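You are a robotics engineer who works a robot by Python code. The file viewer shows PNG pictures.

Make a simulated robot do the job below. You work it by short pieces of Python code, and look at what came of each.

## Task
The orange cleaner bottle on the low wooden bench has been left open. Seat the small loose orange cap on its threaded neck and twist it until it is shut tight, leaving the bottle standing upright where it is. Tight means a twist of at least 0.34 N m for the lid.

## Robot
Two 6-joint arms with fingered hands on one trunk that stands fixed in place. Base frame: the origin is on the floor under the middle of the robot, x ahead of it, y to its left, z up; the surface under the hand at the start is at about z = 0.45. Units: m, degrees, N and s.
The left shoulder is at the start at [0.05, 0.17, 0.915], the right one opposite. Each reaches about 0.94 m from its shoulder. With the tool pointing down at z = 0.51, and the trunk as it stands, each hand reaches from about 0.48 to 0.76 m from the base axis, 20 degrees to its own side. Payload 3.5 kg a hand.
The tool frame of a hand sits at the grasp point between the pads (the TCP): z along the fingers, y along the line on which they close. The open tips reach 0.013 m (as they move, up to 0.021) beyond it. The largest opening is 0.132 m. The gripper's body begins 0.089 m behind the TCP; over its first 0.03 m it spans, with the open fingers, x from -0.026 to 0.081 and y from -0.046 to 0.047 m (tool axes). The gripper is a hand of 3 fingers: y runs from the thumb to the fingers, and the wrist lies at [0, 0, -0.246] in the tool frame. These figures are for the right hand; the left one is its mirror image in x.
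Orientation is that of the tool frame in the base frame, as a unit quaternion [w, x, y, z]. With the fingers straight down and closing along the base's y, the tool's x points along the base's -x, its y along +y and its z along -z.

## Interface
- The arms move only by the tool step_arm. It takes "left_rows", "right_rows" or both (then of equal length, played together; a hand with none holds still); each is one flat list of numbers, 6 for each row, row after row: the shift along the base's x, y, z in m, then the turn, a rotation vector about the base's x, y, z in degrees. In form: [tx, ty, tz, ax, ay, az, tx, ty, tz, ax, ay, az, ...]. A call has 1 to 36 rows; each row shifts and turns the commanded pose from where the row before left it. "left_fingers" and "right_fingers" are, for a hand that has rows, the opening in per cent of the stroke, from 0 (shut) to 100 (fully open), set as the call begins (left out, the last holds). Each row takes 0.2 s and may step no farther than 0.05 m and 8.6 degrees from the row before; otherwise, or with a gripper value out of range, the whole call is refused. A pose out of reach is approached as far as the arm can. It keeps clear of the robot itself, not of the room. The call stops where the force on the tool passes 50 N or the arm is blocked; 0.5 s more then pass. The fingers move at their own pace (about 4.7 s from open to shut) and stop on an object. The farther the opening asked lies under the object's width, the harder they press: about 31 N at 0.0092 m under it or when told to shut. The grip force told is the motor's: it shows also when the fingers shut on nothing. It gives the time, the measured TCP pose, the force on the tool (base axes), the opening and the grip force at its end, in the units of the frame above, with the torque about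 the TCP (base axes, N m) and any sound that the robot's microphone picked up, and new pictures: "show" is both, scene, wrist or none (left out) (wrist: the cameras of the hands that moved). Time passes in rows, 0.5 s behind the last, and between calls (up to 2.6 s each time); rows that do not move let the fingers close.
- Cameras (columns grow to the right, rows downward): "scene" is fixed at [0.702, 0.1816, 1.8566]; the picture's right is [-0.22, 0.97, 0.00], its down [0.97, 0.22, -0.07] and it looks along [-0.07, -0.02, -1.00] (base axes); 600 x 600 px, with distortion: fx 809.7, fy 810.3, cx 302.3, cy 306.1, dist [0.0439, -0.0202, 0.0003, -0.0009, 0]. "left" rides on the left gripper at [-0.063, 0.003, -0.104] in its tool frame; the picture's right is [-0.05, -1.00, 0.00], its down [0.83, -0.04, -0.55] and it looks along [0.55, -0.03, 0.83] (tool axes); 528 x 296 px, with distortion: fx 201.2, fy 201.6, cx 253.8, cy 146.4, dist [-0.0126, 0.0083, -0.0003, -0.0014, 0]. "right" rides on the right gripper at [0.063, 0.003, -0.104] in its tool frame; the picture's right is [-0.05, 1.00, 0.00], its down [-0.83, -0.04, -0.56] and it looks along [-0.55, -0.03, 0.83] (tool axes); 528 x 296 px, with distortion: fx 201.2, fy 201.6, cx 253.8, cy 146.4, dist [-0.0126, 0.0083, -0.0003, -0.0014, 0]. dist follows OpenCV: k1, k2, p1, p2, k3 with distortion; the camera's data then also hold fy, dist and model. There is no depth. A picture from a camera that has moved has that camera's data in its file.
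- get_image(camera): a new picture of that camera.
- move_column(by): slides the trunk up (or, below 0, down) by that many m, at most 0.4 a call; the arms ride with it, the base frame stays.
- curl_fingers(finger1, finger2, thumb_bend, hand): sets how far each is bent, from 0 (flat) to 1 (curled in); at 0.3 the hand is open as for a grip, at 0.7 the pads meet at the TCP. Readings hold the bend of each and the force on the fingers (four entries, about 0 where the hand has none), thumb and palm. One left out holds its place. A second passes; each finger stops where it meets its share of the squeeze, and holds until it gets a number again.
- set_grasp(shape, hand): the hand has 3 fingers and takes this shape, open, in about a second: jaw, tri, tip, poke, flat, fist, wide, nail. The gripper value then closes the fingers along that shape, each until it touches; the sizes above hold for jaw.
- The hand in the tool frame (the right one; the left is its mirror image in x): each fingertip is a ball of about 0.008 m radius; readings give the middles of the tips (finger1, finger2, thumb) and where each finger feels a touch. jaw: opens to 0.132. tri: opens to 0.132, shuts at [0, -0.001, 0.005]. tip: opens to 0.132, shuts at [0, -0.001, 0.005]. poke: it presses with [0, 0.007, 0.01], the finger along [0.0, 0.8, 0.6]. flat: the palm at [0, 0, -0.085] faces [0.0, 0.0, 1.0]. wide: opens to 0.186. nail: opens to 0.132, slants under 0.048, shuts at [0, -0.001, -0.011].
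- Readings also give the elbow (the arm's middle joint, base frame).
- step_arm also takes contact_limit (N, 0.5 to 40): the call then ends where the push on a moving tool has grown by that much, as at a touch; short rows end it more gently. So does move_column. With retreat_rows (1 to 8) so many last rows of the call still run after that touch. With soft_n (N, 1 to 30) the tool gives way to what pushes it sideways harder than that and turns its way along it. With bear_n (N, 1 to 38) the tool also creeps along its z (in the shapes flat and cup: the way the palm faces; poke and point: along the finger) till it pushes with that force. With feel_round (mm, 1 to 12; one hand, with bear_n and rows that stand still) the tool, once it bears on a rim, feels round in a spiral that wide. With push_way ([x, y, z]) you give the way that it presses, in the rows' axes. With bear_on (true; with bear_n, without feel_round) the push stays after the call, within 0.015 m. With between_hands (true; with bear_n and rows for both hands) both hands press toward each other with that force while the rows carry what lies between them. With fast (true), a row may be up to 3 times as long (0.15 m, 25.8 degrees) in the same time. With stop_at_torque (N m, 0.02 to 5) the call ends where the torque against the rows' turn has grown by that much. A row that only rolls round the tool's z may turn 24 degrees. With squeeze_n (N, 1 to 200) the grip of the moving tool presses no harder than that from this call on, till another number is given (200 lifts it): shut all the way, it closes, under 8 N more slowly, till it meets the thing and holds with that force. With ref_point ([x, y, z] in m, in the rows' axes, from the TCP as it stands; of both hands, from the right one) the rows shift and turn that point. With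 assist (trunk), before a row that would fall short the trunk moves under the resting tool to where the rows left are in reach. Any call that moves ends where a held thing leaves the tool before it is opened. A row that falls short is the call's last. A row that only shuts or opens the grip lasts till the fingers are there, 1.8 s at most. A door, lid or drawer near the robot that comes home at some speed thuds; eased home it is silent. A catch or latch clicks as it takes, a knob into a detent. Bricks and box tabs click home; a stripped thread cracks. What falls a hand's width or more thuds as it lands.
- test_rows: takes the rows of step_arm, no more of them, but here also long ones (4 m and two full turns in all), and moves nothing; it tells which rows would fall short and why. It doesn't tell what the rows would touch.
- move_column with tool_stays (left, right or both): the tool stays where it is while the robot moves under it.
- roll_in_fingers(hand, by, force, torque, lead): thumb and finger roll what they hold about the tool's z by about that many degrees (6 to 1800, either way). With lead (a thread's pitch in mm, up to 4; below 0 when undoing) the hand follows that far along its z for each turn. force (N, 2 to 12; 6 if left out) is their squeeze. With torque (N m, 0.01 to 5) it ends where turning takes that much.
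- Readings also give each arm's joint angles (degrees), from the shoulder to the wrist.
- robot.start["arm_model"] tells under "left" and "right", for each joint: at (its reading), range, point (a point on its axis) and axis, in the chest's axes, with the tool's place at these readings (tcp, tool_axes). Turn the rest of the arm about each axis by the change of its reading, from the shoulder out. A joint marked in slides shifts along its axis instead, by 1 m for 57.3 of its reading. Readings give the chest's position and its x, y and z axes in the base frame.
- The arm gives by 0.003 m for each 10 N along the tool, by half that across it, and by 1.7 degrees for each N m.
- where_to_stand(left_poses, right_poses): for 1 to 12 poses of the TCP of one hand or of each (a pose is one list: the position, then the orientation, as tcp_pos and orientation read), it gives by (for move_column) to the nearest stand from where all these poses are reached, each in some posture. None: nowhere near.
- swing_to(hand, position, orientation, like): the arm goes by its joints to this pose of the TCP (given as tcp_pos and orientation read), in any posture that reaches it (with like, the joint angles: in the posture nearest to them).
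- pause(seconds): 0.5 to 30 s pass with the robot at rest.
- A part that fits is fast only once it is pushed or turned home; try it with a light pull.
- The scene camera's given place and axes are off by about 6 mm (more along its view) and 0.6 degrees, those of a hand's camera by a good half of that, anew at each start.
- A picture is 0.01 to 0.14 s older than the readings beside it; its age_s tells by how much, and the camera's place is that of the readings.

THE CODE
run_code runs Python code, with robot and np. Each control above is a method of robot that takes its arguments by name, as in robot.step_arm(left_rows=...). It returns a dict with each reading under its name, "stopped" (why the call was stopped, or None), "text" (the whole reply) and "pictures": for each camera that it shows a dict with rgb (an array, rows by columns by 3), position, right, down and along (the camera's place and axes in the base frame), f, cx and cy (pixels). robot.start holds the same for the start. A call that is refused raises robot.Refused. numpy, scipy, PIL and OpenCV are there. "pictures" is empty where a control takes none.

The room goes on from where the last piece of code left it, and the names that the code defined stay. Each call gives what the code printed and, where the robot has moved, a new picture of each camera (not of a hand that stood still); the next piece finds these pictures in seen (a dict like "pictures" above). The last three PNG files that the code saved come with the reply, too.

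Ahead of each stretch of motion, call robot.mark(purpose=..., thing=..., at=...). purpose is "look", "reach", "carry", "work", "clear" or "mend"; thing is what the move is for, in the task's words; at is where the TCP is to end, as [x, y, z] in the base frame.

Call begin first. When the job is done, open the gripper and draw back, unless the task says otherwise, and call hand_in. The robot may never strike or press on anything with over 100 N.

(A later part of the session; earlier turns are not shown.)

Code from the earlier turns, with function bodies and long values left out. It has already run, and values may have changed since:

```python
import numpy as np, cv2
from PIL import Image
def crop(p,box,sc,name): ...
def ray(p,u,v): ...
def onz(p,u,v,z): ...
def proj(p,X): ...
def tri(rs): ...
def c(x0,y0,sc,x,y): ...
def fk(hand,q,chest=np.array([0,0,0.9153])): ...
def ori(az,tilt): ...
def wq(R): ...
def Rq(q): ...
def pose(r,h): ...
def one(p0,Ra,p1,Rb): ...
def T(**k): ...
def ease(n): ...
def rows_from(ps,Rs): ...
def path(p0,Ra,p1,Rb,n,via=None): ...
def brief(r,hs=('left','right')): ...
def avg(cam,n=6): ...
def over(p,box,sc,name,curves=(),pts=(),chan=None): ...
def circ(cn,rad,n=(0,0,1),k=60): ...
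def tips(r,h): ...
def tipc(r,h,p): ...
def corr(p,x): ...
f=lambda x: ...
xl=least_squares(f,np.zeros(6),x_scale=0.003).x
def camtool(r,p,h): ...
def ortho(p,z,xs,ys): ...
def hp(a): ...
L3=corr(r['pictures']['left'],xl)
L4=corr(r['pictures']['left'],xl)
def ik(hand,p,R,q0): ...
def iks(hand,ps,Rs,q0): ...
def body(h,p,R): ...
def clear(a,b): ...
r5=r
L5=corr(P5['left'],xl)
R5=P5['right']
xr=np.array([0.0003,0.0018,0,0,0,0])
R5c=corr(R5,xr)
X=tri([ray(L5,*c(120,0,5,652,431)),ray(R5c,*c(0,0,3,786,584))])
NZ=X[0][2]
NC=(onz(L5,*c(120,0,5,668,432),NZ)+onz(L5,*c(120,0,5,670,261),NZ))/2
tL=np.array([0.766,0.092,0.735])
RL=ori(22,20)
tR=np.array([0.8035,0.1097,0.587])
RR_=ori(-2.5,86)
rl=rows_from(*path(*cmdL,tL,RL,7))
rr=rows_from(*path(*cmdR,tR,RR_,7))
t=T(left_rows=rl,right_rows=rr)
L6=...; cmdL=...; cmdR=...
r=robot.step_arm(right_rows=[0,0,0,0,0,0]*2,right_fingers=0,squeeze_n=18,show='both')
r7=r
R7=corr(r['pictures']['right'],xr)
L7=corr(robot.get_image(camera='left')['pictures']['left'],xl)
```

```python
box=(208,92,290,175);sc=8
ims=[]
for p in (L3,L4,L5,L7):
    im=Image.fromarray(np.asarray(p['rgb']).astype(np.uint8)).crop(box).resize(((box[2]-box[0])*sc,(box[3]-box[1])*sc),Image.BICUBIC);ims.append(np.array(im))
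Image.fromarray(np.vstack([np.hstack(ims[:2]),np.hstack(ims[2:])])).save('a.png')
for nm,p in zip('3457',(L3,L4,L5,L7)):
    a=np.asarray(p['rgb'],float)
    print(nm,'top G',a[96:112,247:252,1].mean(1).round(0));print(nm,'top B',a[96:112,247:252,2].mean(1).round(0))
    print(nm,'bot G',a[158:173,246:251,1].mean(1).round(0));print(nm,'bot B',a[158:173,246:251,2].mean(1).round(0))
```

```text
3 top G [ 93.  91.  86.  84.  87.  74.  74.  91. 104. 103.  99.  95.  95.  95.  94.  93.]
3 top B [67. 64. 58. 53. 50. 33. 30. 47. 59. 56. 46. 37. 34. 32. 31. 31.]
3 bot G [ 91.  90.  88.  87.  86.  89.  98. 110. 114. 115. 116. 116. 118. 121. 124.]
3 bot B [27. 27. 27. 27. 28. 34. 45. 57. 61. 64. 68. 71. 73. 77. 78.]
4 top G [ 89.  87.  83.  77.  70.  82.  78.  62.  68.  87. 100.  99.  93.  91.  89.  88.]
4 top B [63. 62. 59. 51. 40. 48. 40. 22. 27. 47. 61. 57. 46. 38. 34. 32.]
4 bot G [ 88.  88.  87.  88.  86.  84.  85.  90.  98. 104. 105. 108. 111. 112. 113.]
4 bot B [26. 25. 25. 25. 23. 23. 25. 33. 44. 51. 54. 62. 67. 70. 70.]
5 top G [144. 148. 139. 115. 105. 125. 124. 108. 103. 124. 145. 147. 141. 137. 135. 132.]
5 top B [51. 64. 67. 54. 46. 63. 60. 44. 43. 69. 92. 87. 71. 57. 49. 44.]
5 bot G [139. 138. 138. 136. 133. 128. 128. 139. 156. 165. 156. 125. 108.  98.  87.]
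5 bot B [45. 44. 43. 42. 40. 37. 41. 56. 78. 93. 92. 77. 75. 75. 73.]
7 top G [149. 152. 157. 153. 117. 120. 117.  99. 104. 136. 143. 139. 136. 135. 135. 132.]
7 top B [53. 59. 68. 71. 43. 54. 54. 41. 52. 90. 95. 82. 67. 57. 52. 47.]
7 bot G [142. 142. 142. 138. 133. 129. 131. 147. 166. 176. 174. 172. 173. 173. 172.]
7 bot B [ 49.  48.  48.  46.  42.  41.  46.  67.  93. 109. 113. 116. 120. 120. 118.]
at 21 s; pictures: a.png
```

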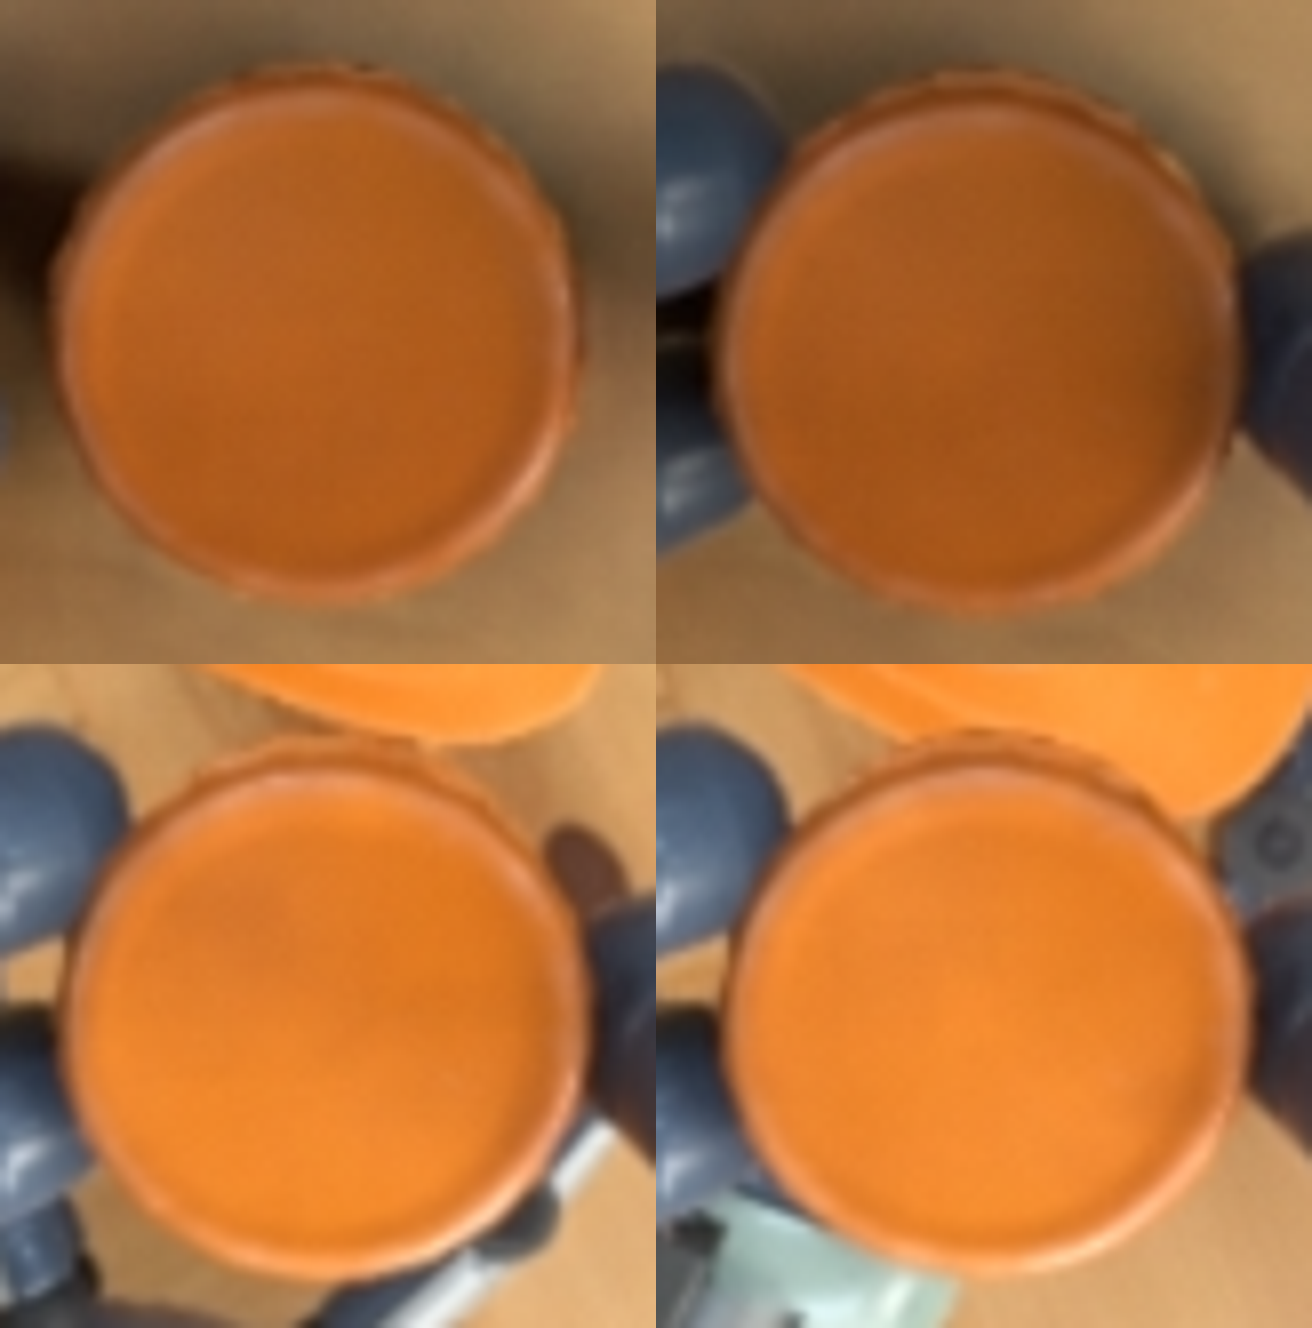

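```python
zt=0.7338+0.002
e=[onz(L7,*c(200,30,9,*uv),zt) for uv in [(146,965),(745,945),(450,661),(445,1245)]]
ct=np.mean(e,0);ct=np.array((e[2]+e[3])/2);yy=cmdL[1].apply([0,1,0]);ct+=yy*np.dot((e[0]+e[1])/2-ct,yy)
print(ct,np.linalg.norm(e[0]-e[1]),np.linalg.norm(e[2]-e[3]))
e=[onz(L7,*c(200,30,9,*uv),NZ) for uv in [(286,350),(666,345),(472,142),(474,547)]]
nc=(e[2]+e[3])/2;nc+=yy*np.dot((e[0]+e[1])/2-nc,yy);print('neck',nc,np.linalg.norm(e[0]-e[1]),np.linalg.norm(e[2]-e[3]))
hh=np.array([np.cos(np.radians(22)),np.sin(np.radians(22)),0])
cb=ct+0.0007*hh-[0,0,0.020]
offB=cmdL[1].inv().apply(cb-cmdL[0]);offT=cmdL[1].inv().apply(ct-cmdL[0]);print(offB,offT)
def tocam(p,X): return np.array([p['right'],p['down'],p['along']])@(X-p['position'])
def fromcam(p,x): return p['position']+np.array([p['right'],p['down'],p['along']]).T@x
cbc,ctc=tocam(L7,cb),tocam(L7,ct)
NC=nc
RL=ori(28,19);tL=NC+[0,0,0.006]-RL.apply(offB);print(tL,ik('left',tL,RL,r7['left_joint angles']))
rl=rows_from(*path(*cmdL,tL,RL,6,via=[tL[0]-0.004,tL[1]-0.002,0.732]));t=T(left_rows=rl);print(t)
if t.startswith('every'):
    robot.mark(purpose='carry',thing='small loose orange cap',at=[float(tL[0]),float(tL[1]),float(tL[2]-0.015)])
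    r=robot.step_arm(left_rows=rl,show='both');cmdL=(tL,RL);brief(r,('left',));r8=r
    R8=corr(robot.get_image(camera='right')['pictures']['right'],xr);L8=corr(robot.get_image(camera='left')['pictures']['left'],xl)
    print('cap bottom',fromcam(L8,cbc),'top',fromcam(L8,ctc),'neck',NC)
    over(R8,(200,205,320,296),10,'a.png',[(circ(NC,0.0175),'cyan'),(circ(fromcam(L8,cbc),0.02),'lime')])
    over(R8,(200,205,320,296),10,'b.png')
    over(L8,(170,70,330,200),7,'c.png',[(circ(NC,0.0175),'cyan')])
```

```text
[0.76613644 0.09267711 0.7358    ] 0.039732231559876555 0.03932381917781163
neck [0.80849966 0.10851355 0.68368284] 0.03365000986116065 0.03371611098615668
[0.00555177 0.0005767  0.01841153] [-0.00063084  0.0005767  -0.00062173]
[0.80811269 0.10765465 0.70889877] [ -8.26587291  92.11555616   0.          15.77145379 -11.39061538 -76.86539899 127.36438669]
every row is in reach
stopped: None t 22.6
  left_tcp_pos [0.8078, 0.1086, 0.7109]
  left_orientation [0.162, -0.238, 0.957, 0.04]
  left_force [-0.5, -0.7, 0.7]
  left_ft_torque [0.01, -0.01, 0.03]
  left_opening 0.0327
  left_gripper_force 8.4
  left_shape jaw
  left_bend [0.61, 0.6, 0.6]
  left_finger forces [4.4, 4.0, 0.0, 0.0, 7.8, 0.0]
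  left_fingertips [[-0.0111, 0.0226, 0.0047], [0.0122, 0.0239, 0.0047], [0.0005, -0.0248, 0.0042]]
  left_touch [[-0.01, 0.0167, 0.0046], [0.0089, 0.0194, 0.0068], [0.0001, -0.0189, 0.0036]]
  left_joint angles [-8.3, 92.3, 0.0, 15.7, -11.5, -76.9, 127.4]
  left joints allow a turn about the tool's z of [300.0, -40.0]
  trunk travel left (down, up) [-0.4, 0.31]
  chest position [-0.0, 0.0003, 0.9153]
cap bottom [0.80870673 0.10817704 0.68748357] top [0.80840172 0.10796017 0.70749468] neck [0.80849966 0.10851355 0.68368284]
at 23 s; pictures: scene, left, a.png, b.png, c.png
```

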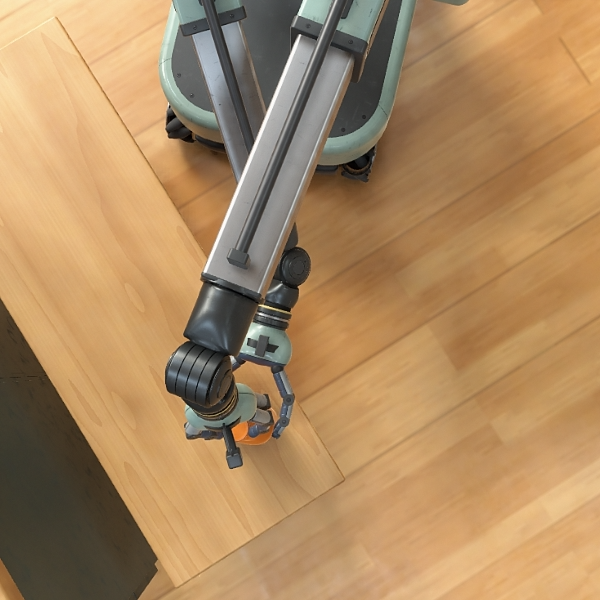

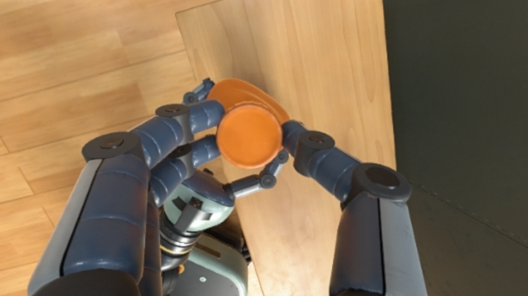

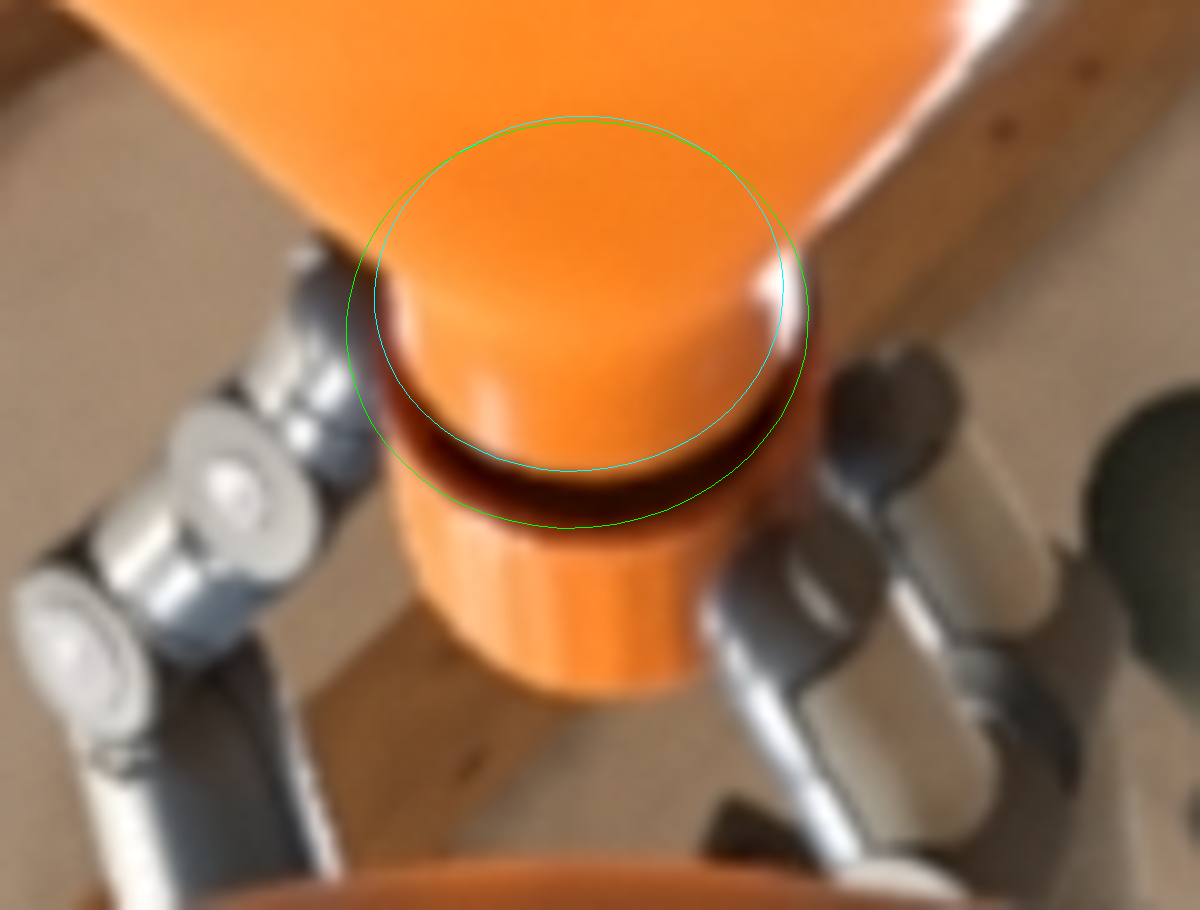

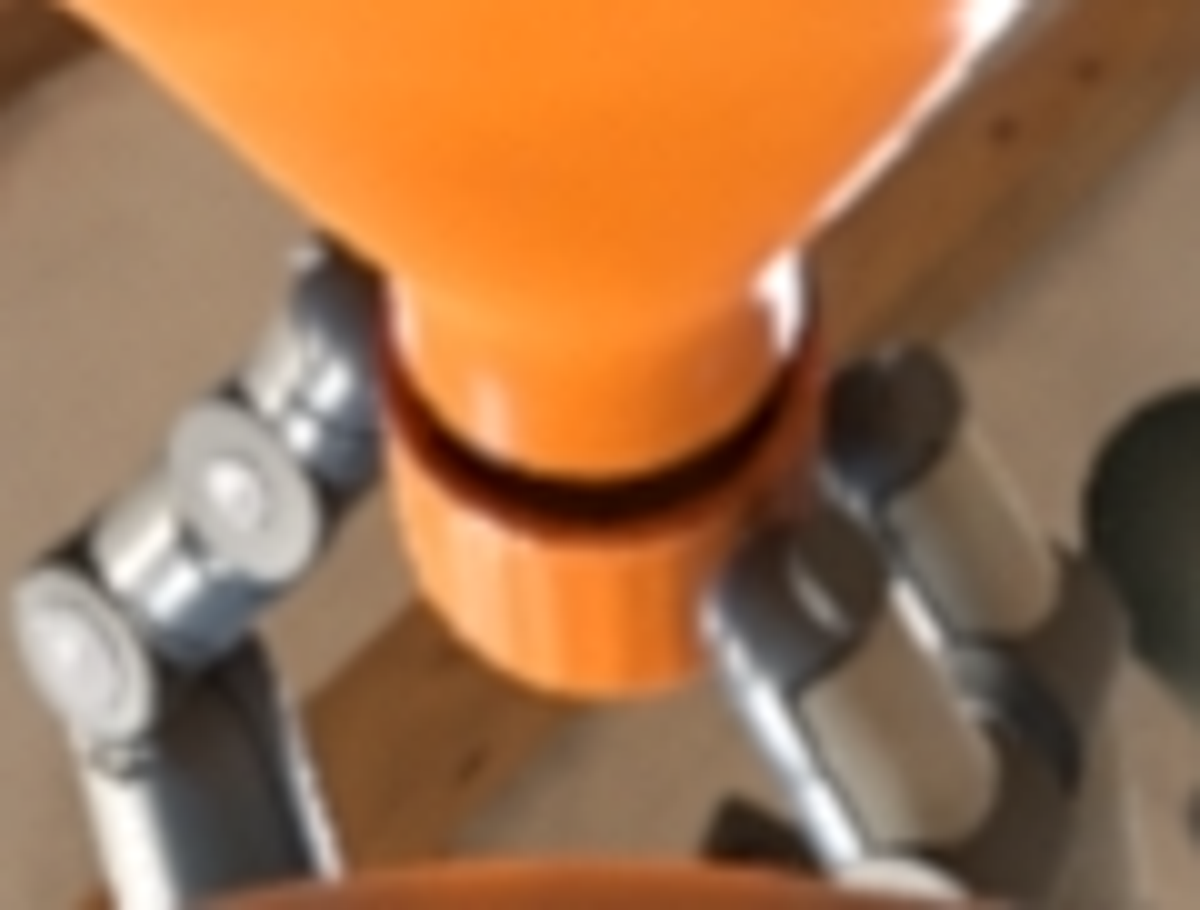

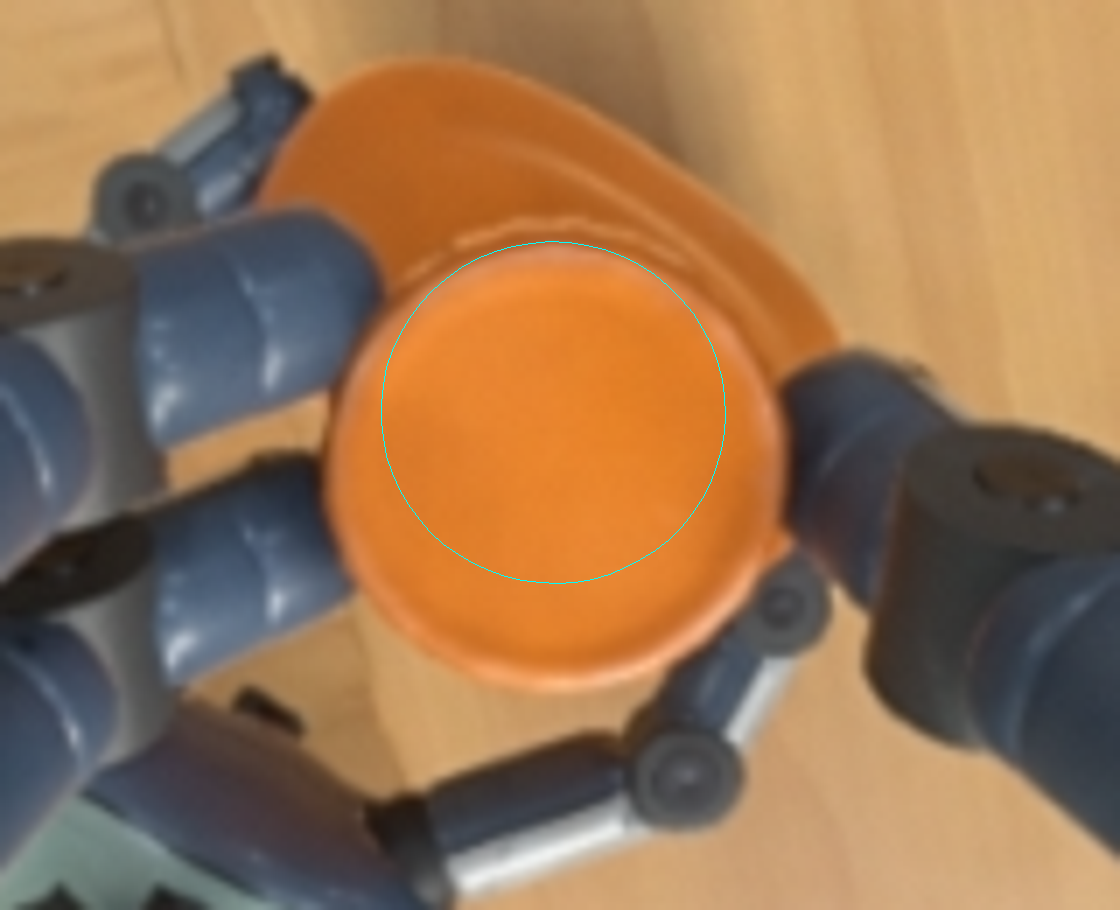

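```python
def look(extra=()):
    R_=corr(robot.get_image(camera='right')['pictures']['right'],xr);L_=corr(robot.get_image(camera='left')['pictures']['left'],xl)
    print('cap bottom',fromcam(L_,cbc).round(4),'top',fromcam(L_,ctc).round(4))
    over(R_,(200,195,320,296),9,'a.png');over(L_,(160,60,340,210),6,'b.png',extra)
    return L_,R_
r=robot.step_arm(left_rows=[0,-0.0002,-0.002,0,0,0]*2+[0,0,-0.0015,0,0,0]*14,contact_limit=3.0)
brief(r);r9=r;L9,R9=look()
```

```text
stopped: stopped in row 9 (left hand): the force on the tool changed by as much as was asked; the commanded pose now lies on the row's line, as far along as the tool got t 24.8
  left_tcp_pos [0.807, 0.1071, 0.6993]
  left_orientation [0.161, -0.24, 0.957, 0.04]
  left_force [-1.2, -0.8, 1.2]
  left_ft_torque [0.07, 0.0, -0.02]
  left_opening 0.0323
  left_gripper_force 11.4
  left_shape jaw
  left_bend [0.61, 0.6, 0.6]
  left_finger forces [5.7, 5.9, 0.0, 0.1, 10.8, 0.0]
  left_fingertips [[-0.0123, 0.0236, 0.0063], [0.0122, 0.0239, 0.0047], [0.0005, -0.0248, 0.0042]]
  left_touch [[-0.01, 0.0182, 0.0043], [0.0093, 0.0204, 0.0061], [0.0007, -0.018, 0.0043]]
  left_joint angles [-8.3, 91.4, 0.0, 15.7, -11.6, -76.2, 127.7]
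  left joints allow a turn about the tool's z of [300.0, -40.0]
  right_tcp_pos [0.8031, 0.1094, 0.5874]
  right_orientation [0.681, 0.017, 0.732, -0.015]
  right_force [-0.1, 1.5, 0.0]
  right_ft_torque [-0.04, 0.01, 0.06]
  right_opening 0.0931
  right_gripper_force 18.1
  right_shape jaw
  right_bend [0.42, 0.42, 0.42]
  right_finger forces [8.8, 8.6, 0.0, 0.1, 16.4, 0.0]
  right_fingertips [[0.0122, 0.0537, 0.0049], [-0.0121, 0.0542, 0.005], [0.0003, -0.0571, 0.0055]]
  right_touch [[0.0122, 0.049, 0.0051], [-0.0105, 0.0491, 0.0039], [-0.0004, -0.0501, 0.0027]]
  right_joint angles [-29.8, 62.2, 0.0, 13.8, -121.8, -38.8, 41.2]
  trunk travel left (down, up) [-0.4, 0.31]
  chest position [-0.0001, 0.0003, 0.9152]
  stopped in row 9 (left hand) the force on the tool changed by as much as was asked; the commanded pose now lies on the row's line, as far along as the tool got
cap bottom [0.8081 0.1083 0.6782] top [0.8078 0.1081 0.6982]
at 25 s; pictures: scene, left, a.png, b.png
```

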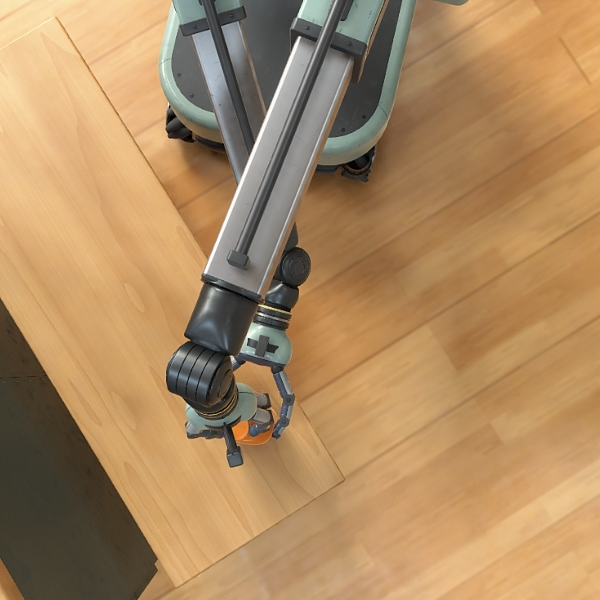

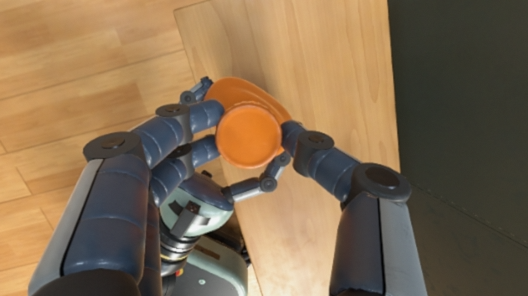

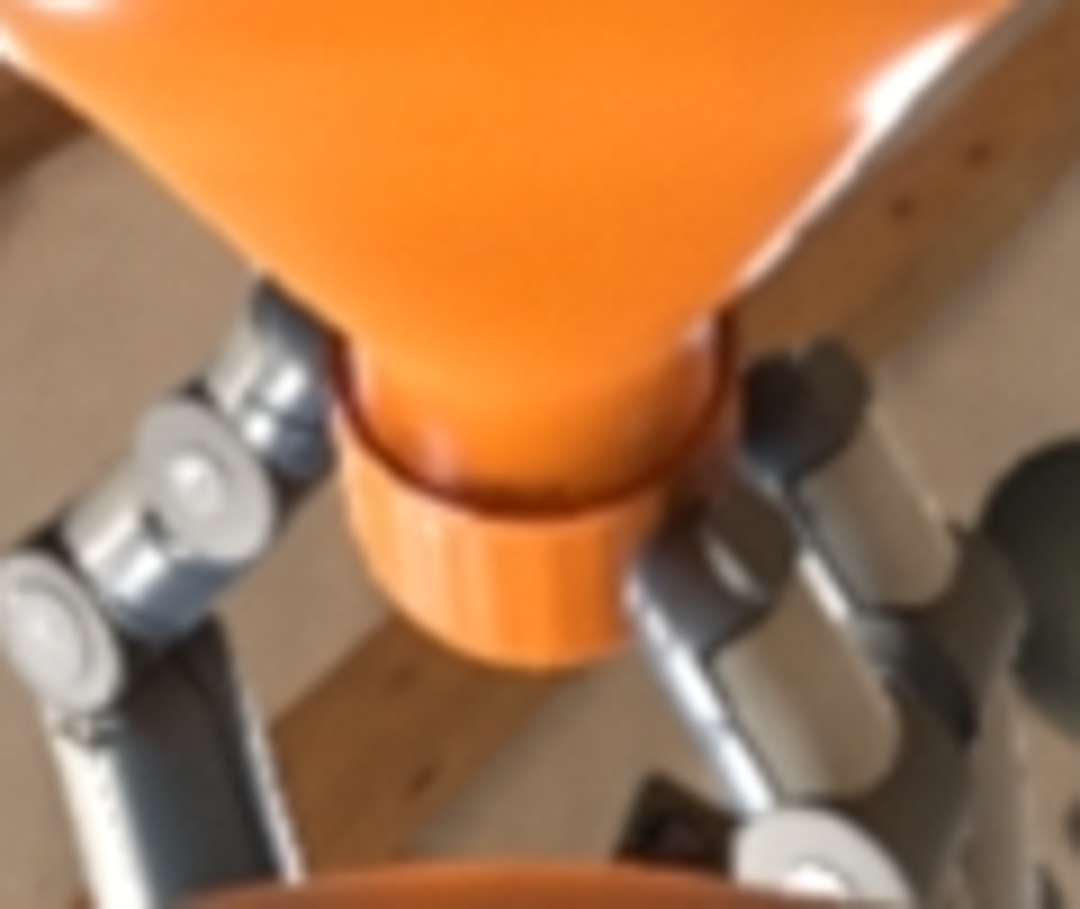

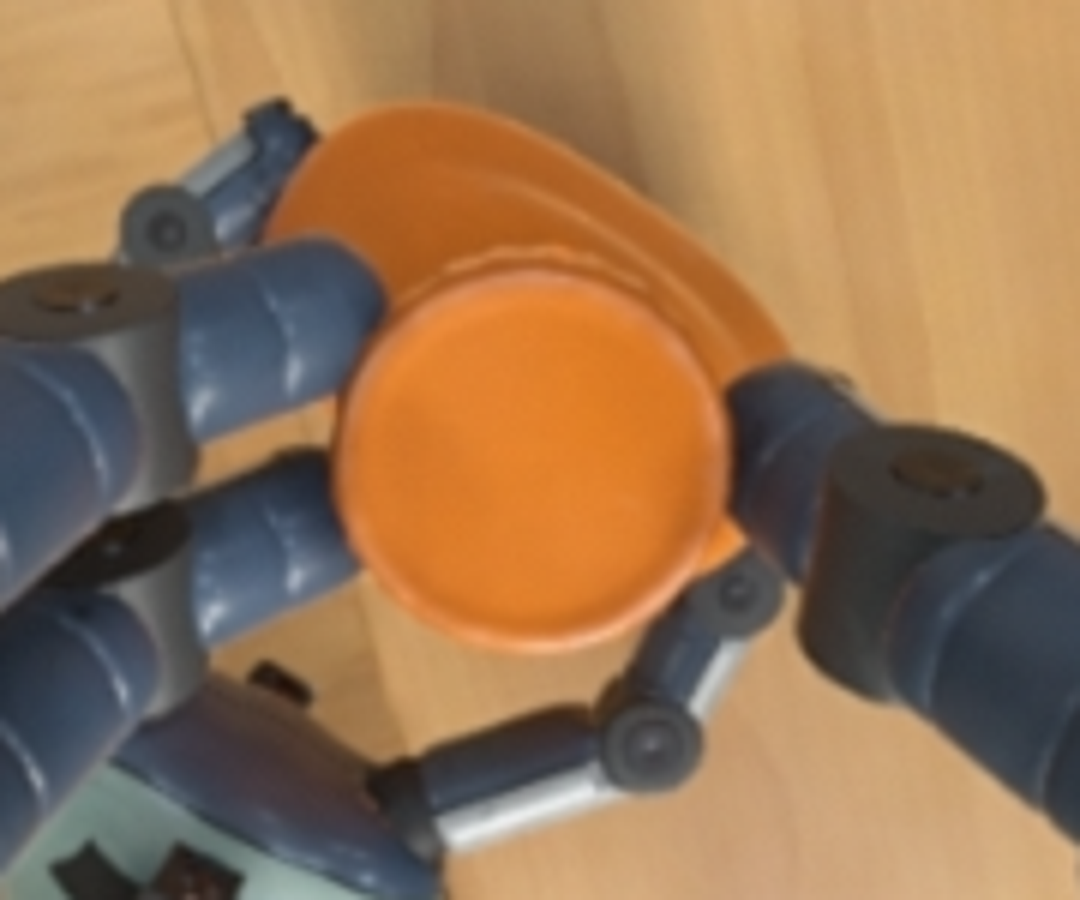

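```python
robot.mark(purpose='work',thing='small loose orange cap',at=[0.808,0.108,0.695])
def st(r):
    p,R=pose(r,'left');z=R.apply([0,0,1]);y=R.apply([0,1,0])
    print('stopped:',r['stopped'],'| t',r['time'],'pos',p,'az %.1f tilt %.1f'%(np.degrees(np.arctan2(-y[0],y[1])),np.degrees(np.arccos(-z[2]))),'F',r['left_force'],'T',r['left_ft_torque'],'open',r['left_opening'],'grip',r['left_gripper_force'],r['left_finger forces'],'| right F',r['right_force'],'T',r['right_ft_torque'],r['right_gripper_force'])
    for k in r:
        if not k.startswith(('left','right','chest','trunk','stopped')) and k not in('text','pictures','time'): print('  ',k,r[k])
r=robot.step_arm(left_rows=[0,0,0,0,0,0]+[0,0,0,0,0,-66/9]*9,ref_point=[0.0003,0.0008,0],bear_n=4,push_way=[0,0,-1],stop_at_torque=0.25)
st(r);print(r['text']);r10=r;L10,R10=look()
```

```text
stopped: None | t 27.4 pos [0.8072 0.1084 0.6979] az -37.7 tilt 19.3 F [-1.9, -0.1, 3.1] T [-0.01, 0.0, 0.07] open 0.0332 grip 11.9 [5.8, 5.6, 0.1, 0.1, 12.6, 0.0] | right F [0.5, 1.6, -0.3] T [0.0, 0.04, -0.03] 18.4
time: 27.4
left_tcp_pos: [0.8072, 0.1084, 0.6979]
left_orientation: [0.159, 0.319, 0.933, -0.054]
left_force: [-1.9, -0.1, 3.1]
left_ft_torque: [-0.01, 0.0, 0.07]
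left_opening: 0.0332
left_gripper_force: 11.9
left_shape: jaw
left_bend: [0.61, 0.6, 0.6]
left_finger forces: [5.8, 5.6, 0.1, 0.1, 12.6, 0.0]
left_fingertips: [[-0.0113, 0.0227, 0.0045], [0.0127, 0.0243, 0.0041], [0.0005, -0.0248, 0.0042]]
left_touch: [[-0.0101, 0.018, 0.0053], [0.0089, 0.0194, 0.0043], [0.0007, -0.0182, 0.0041]]
left_joint angles: [-1.0, 91.3, 0.0, 15.6, 11.6, -75.9, 51.9]
left_elbow: [0.6429, 0.1617, 0.929]
right_tcp_pos: [0.8033, 0.1094, 0.588]
right_orientation: [0.681, 0.016, 0.732, -0.014]
right_force: [0.5, 1.6, -0.3]
right_ft_torque: [0.0, 0.04, -0.03]
right_opening: 0.0925
right_gripper_force: 18.4
right_shape: jaw
right_bend: [0.42, 0.42, 0.42]
right_finger forces: [8.9, 8.9, 0.0, 0.0, 16.4, 0.0]
right_fingertips: [[0.0122, 0.0537, 0.0049], [-0.0121, 0.0542, 0.005], [0.0003, -0.0571, 0.0055]]
right_touch: [[0.0124, 0.0494, 0.0054], [-0.0099, 0.0489, 0.0038], [0.0002, -0.0504, 0.0029]]
right_joint angles: [-29.8, 62.2, 0.0, 13.9, -121.7, -38.9, 41.1]
right_elbow: [0.4824, 0.0774, 0.652]
left joints allow a turn about the tool's z of: [220.0, -120.0]
trunk travel left (down, up): [-0.4, 0.31]
chest position: [-0.0001, 0.0003, 0.9153]
chest axes: [[1.0, 0.0, -0.0002], [0.0, 1.0, -0.0003], [0.0002, 0.0003, 1.0]]
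cap bottom [0.8085 0.1096 0.6769] top [0.8081 0.1098 0.6969]
at 27 s; pictures: scene, left, a.png, b.png
```

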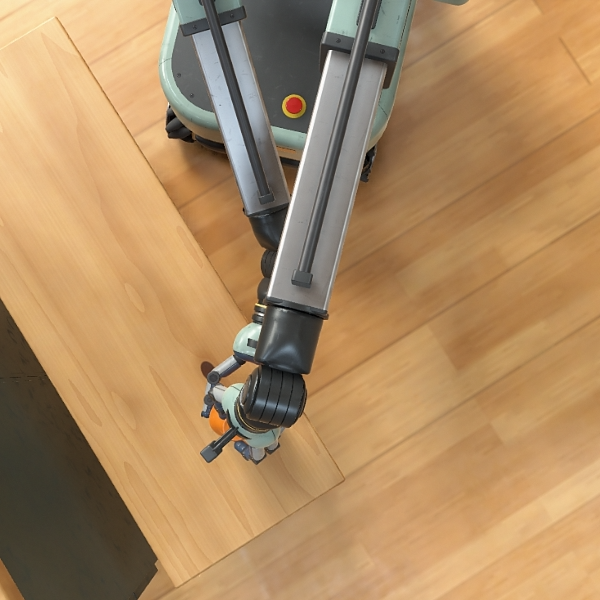

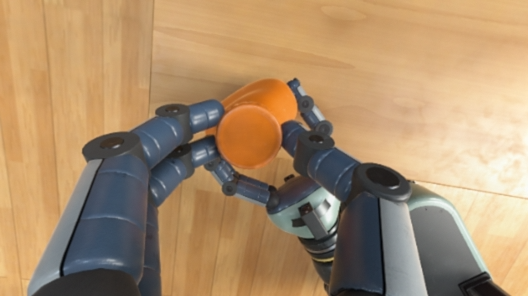

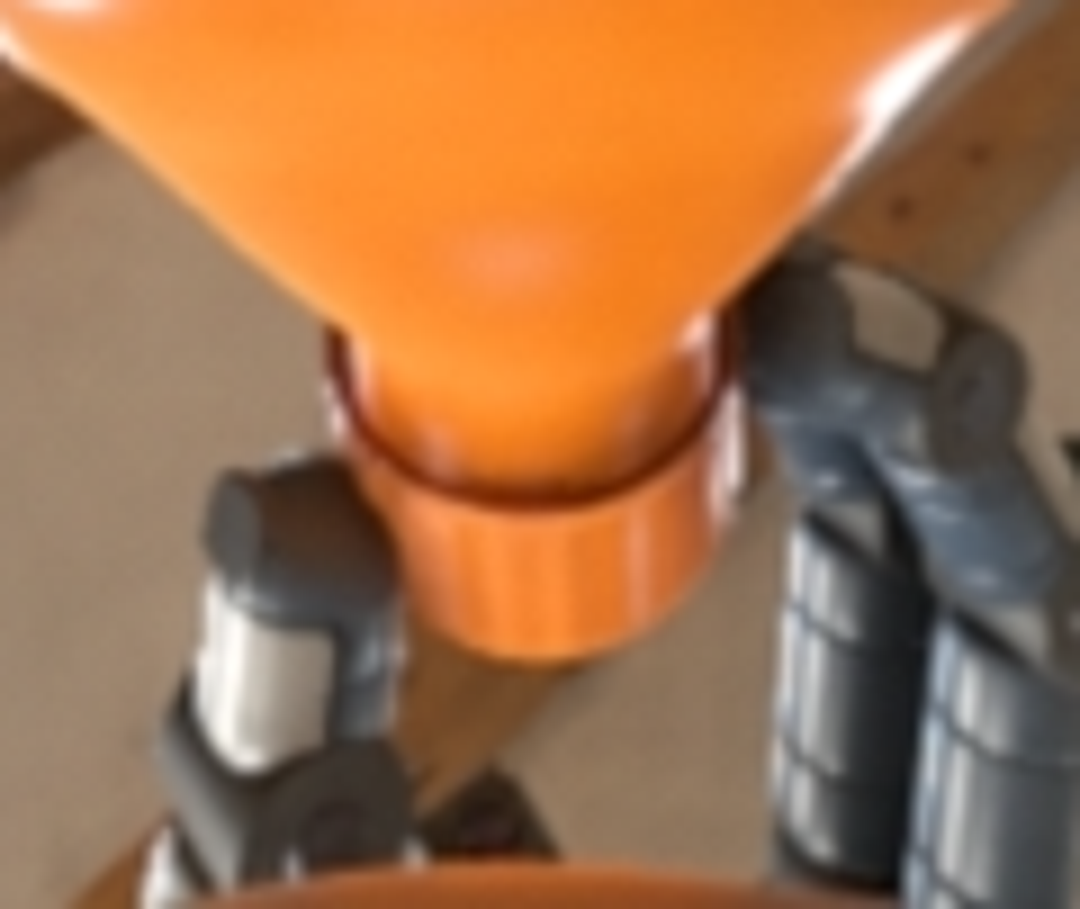

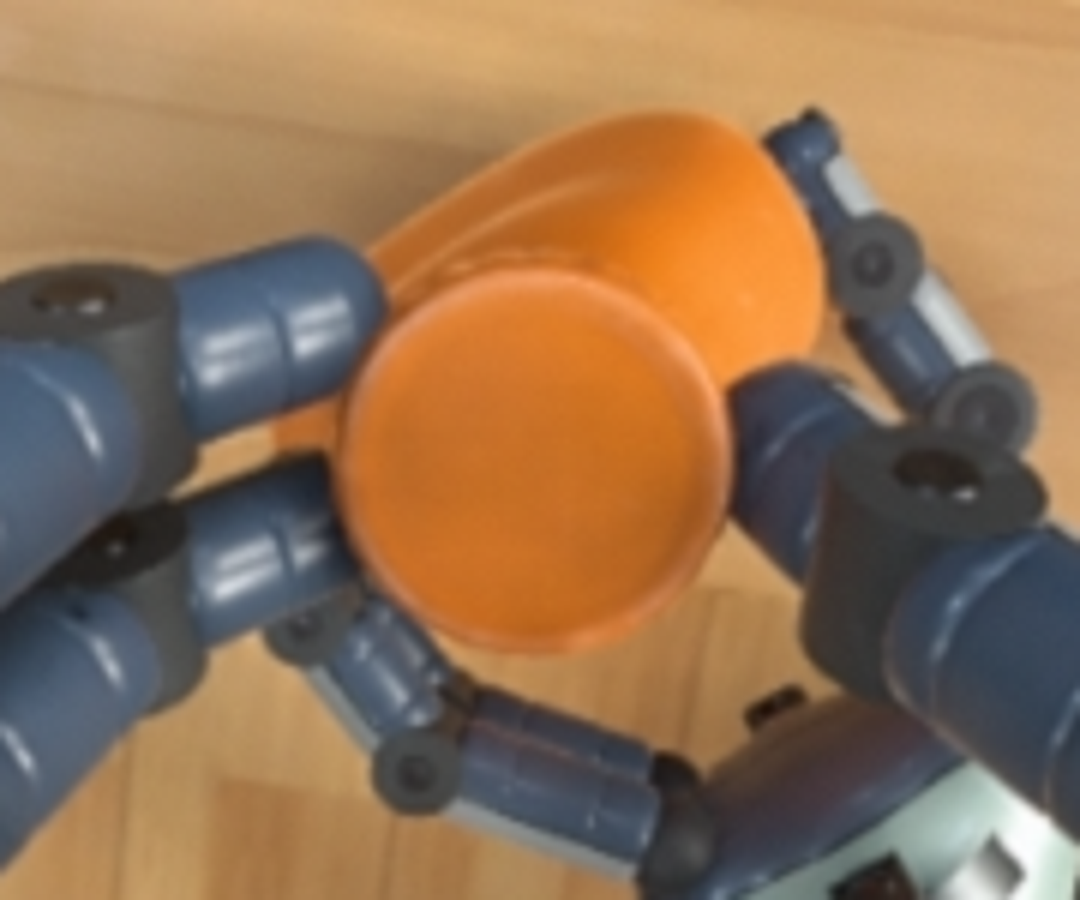

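```python
def capz(R_,vb,vt):
    out=[]
    for v in (vb,vt):
        o,d=ray(R_,*c(200,195,9,535,v));out.append(round((o+d*(0.8083-0.0195-o[0])/d[0])[2],4))
    return out
print(capz(R10,518,661))
AX=np.array([0.8081,0.1083]);G=np.array([0.0003,0.0007,0.0045])
cur=(np.array([0.8076,0.1081,0.698]),ori(-38,19))
def backrows(az0,tl0,zg0,az1,tl1,zg1,p0=None):
    n=int(np.ceil(np.hypot(az1-az0,tl1-tl0)/8.3));ps=[];Rs=[]
    for t in np.linspace(0,1,n+1):
        tt=min(1,2*t);R=ori(az0+(az1-az0)*t,tl0+(tl1-tl0)*tt);Rs.append(R);ps.append(np.r_[AX,zg0+(zg1-zg0)*t]-R.apply(G))
    if p0 is not None: ps[0]=p0
    return [0.]*6+rows_from(ps,Rs),(ps[-1],Rs[-1])
rb,end=backrows(-38,19,0.6935,44,26,0.6915,cur[0])
print(ik('left',*end,r10['left_joint angles']),T(left_rows=rb))
r=robot.step_arm(left_rows=rb,left_fingers=39,show='wrist');st(r);La=r['pictures']['left']
over(corr(La,xl),(160,60,340,210),5,'c.png')
ref=[float(x) for x in end[1].apply(G)]
if r['stopped'] is None and max(r['left_finger forces'])<1:
    r=robot.step_arm(left_rows=[0.]*6+[0,0,0,0,0,-98/12]*12,left_fingers=0,squeeze_n=22,ref_point=ref,bear_n=3,push_way=[0,0,-1],stop_at_torque=0.25)
    st(r);print(r['left_fingertips']);r11=r;L11,R11=look()
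```

```text
[np.float64(0.6808), np.float64(0.7025)]
[-11.49818418  90.07697999   0.          15.69162383 -21.87325295 -75.70249772 148.25080723] every row is in reach
stopped: None | t 31.0 pos [0.8059 0.1084 0.6947] az 43.9 tilt 25.9 F [-0.4, -0.4, -0.6] T [-0.03, 0.02, 0.03] open 0.0515 grip 0.0 [0.1, 0.0, 0.0, 0.0, 0.0, 0.0] | right F [-1.8, 1.4, 0.7] T [-0.02, 0.02, 0.0] 17.8
stopped: None | t 35.6 pos [0.8049 0.1096 0.6929] az -54.1 tilt 25.9 F [0.1, -1.1, 2.5] T [0.06, -0.04, 0.04] open 0.032 grip 22.0 [10.5, 10.4, 0.0, 0.0, 21.7, 0.0] | right F [-0.8, 1.5, 0.0] T [0.0, 0.06, 0.01] 18.3
[[-0.0119, 0.023, 0.0047], [0.0121, 0.0244, 0.0045], [-0.0001, -0.0239, 0.0035]]
cap bottom [0.8083 0.1068 0.6731] top [0.8066 0.109  0.6929]
at 36 s; pictures: scene, left, c.png, a.png, b.png
```

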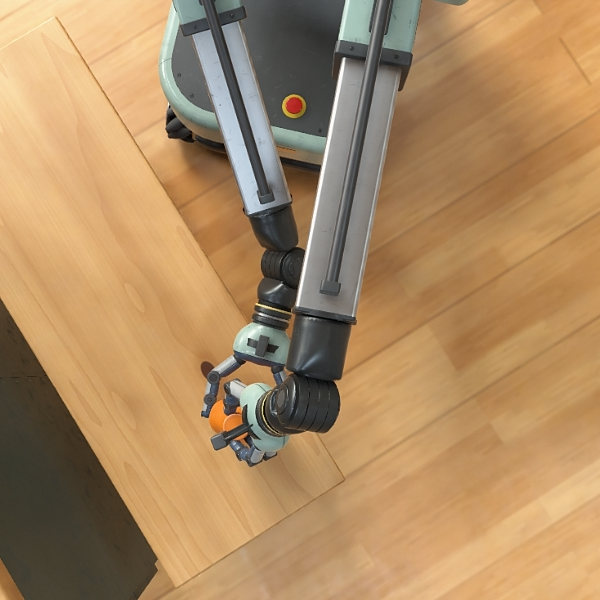

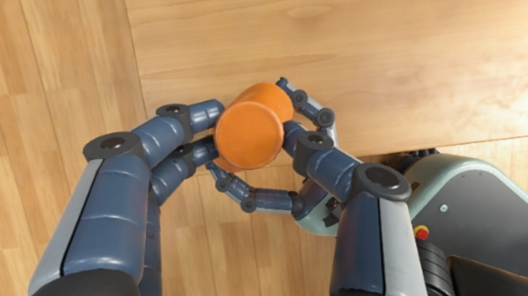

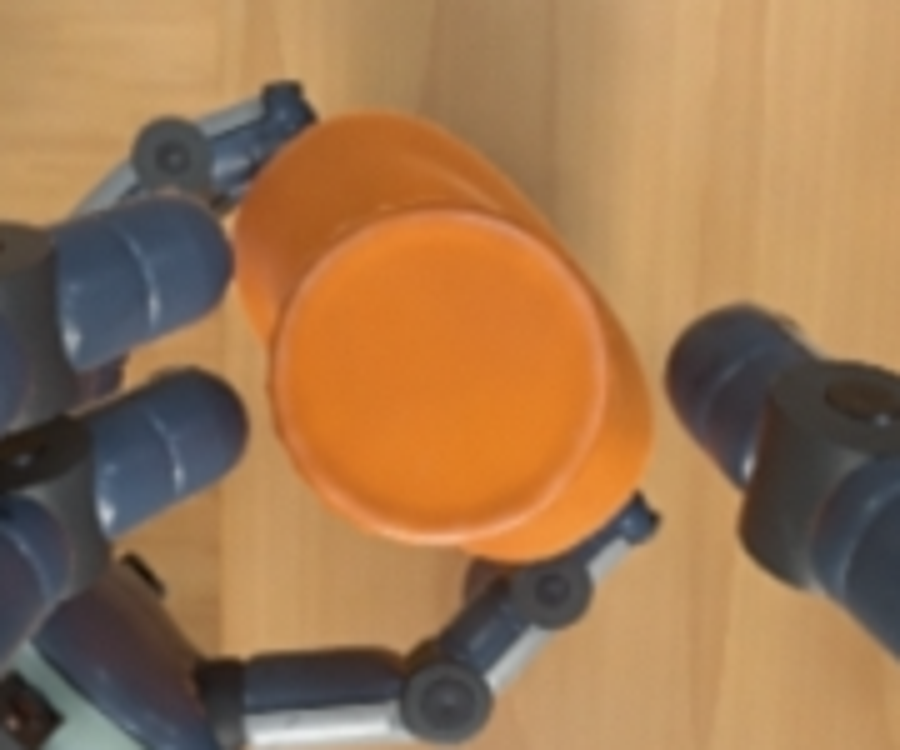

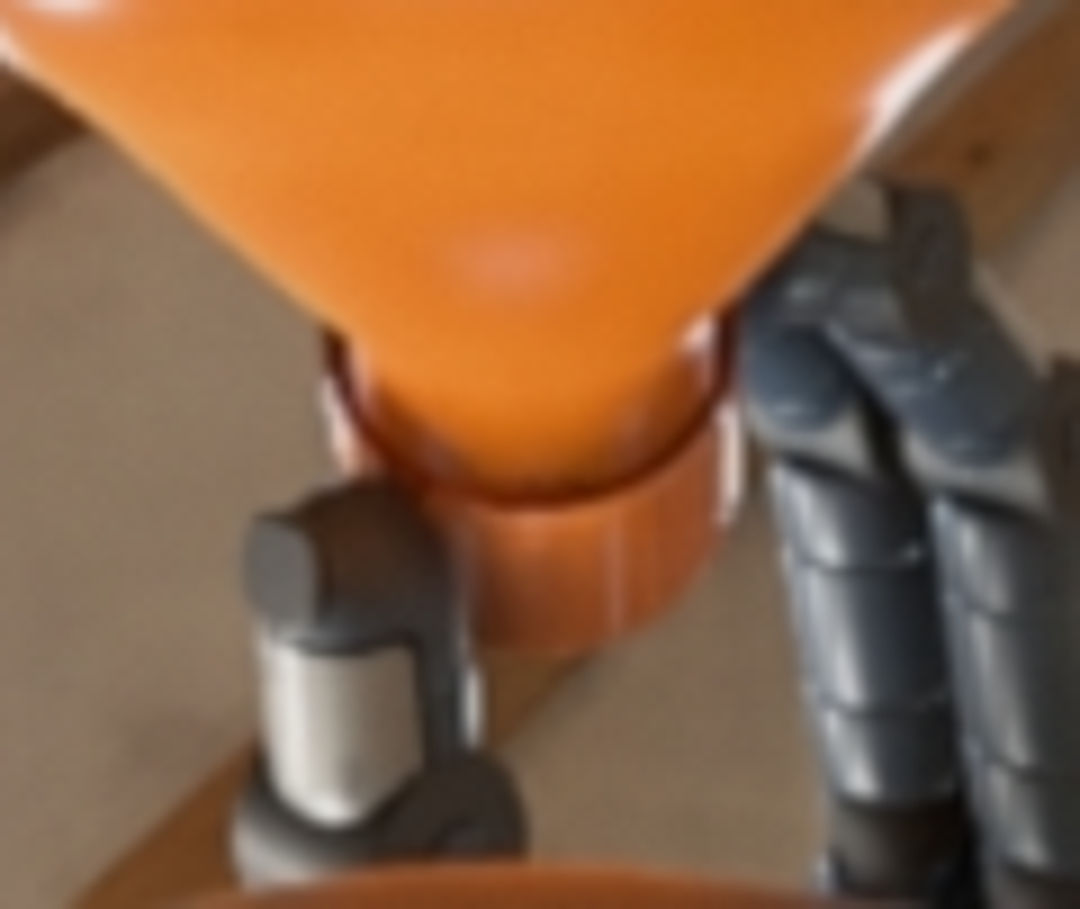

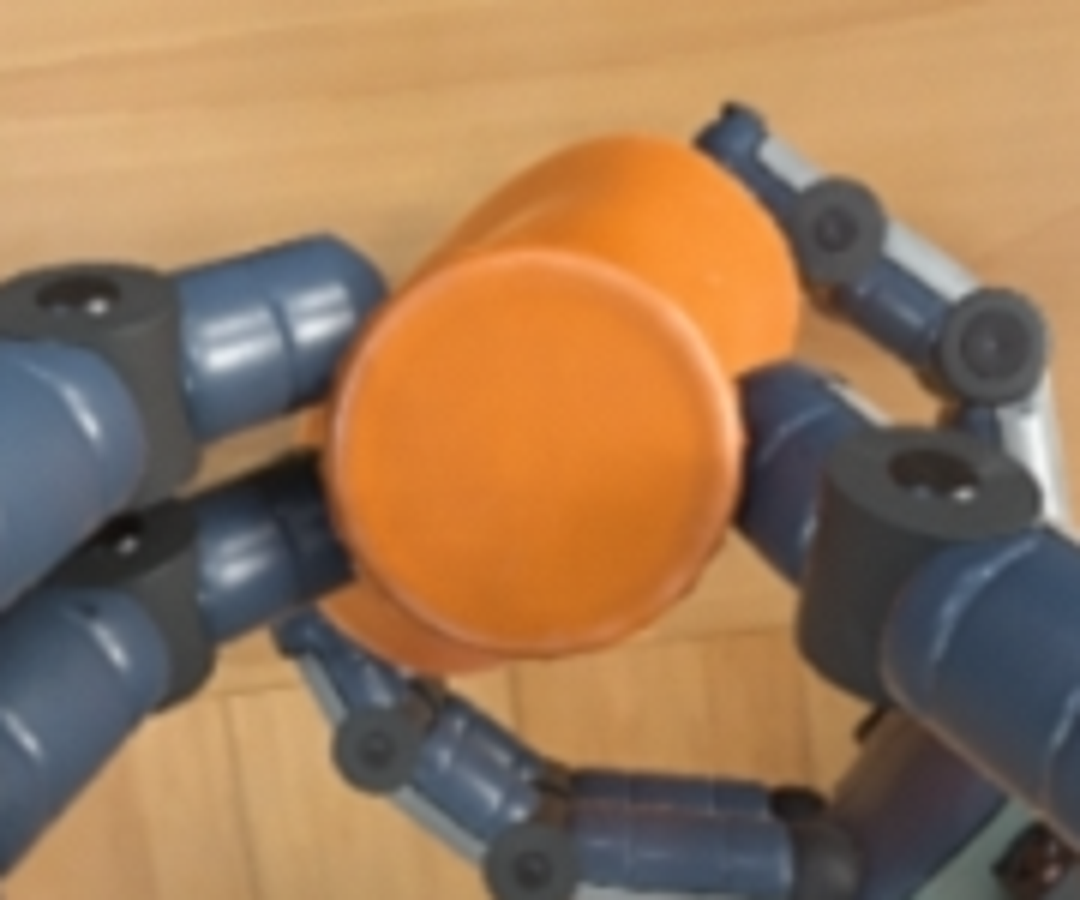

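```python
def stroke():
    ref=[float(x) for x in ori(-54,26).apply(G)]
    r=robot.step_arm(left_rows=[0.]*6+[0,0,0.0008/12,0,0,98/12]*12,left_fingers=38,ref_point=ref);st(r)
    if r['stopped'] or max(r['left_finger forces'])>1: return r,False
    ref=[float(x) for x in ori(44,26).apply(G)]
    r=robot.step_arm(left_rows=[0.]*6+[0,0,0,0,0,-98/12]*12,left_fingers=0,squeeze_n=14,ref_point=ref,bear_n=3,push_way=[0,0,-1],stop_at_torque=0.18);st(r)
    return r,(r['stopped'] is None and r['left_ft_torque'][2]<0.15)
r,ok=stroke();r12=r;L12,R12=look()
```

```text
stopped: None | t 39.5 pos [0.8062 0.1068 0.6918] az 44.0 tilt 26.2 F [-0.5, 0.3, 0.4] T [0.02, 0.01, -0.03] open 0.0511 grip 0.1 [0.0, 0.0, 0.0, 0.0, 0.0, 0.1] | right F [-0.6, 0.6, 0.5] T [0.04, 0.04, -0.08] 18.1
stopped: stopped in row 13 (left hand): the torque grew by the amount asked; the commanded pose is now the measured one | t 44.1 pos [0.805  0.109  0.6903] az -45.9 tilt 26.1 F [1.2, -0.6, 0.9] T [0.02, 0.07, -0.06] open 0.0317 grip 14.5 [7.1, 7.6, 0.0, 0.0, 12.9, 0.0] | right F [-1.1, 1.4, 0.9] T [-0.04, 0.01, 0.01] 18.7
cap bottom [0.8078 0.1079 0.6705] top [0.8058 0.1098 0.6903]
at 44 s; pictures: scene, left, a.png, b.png
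```

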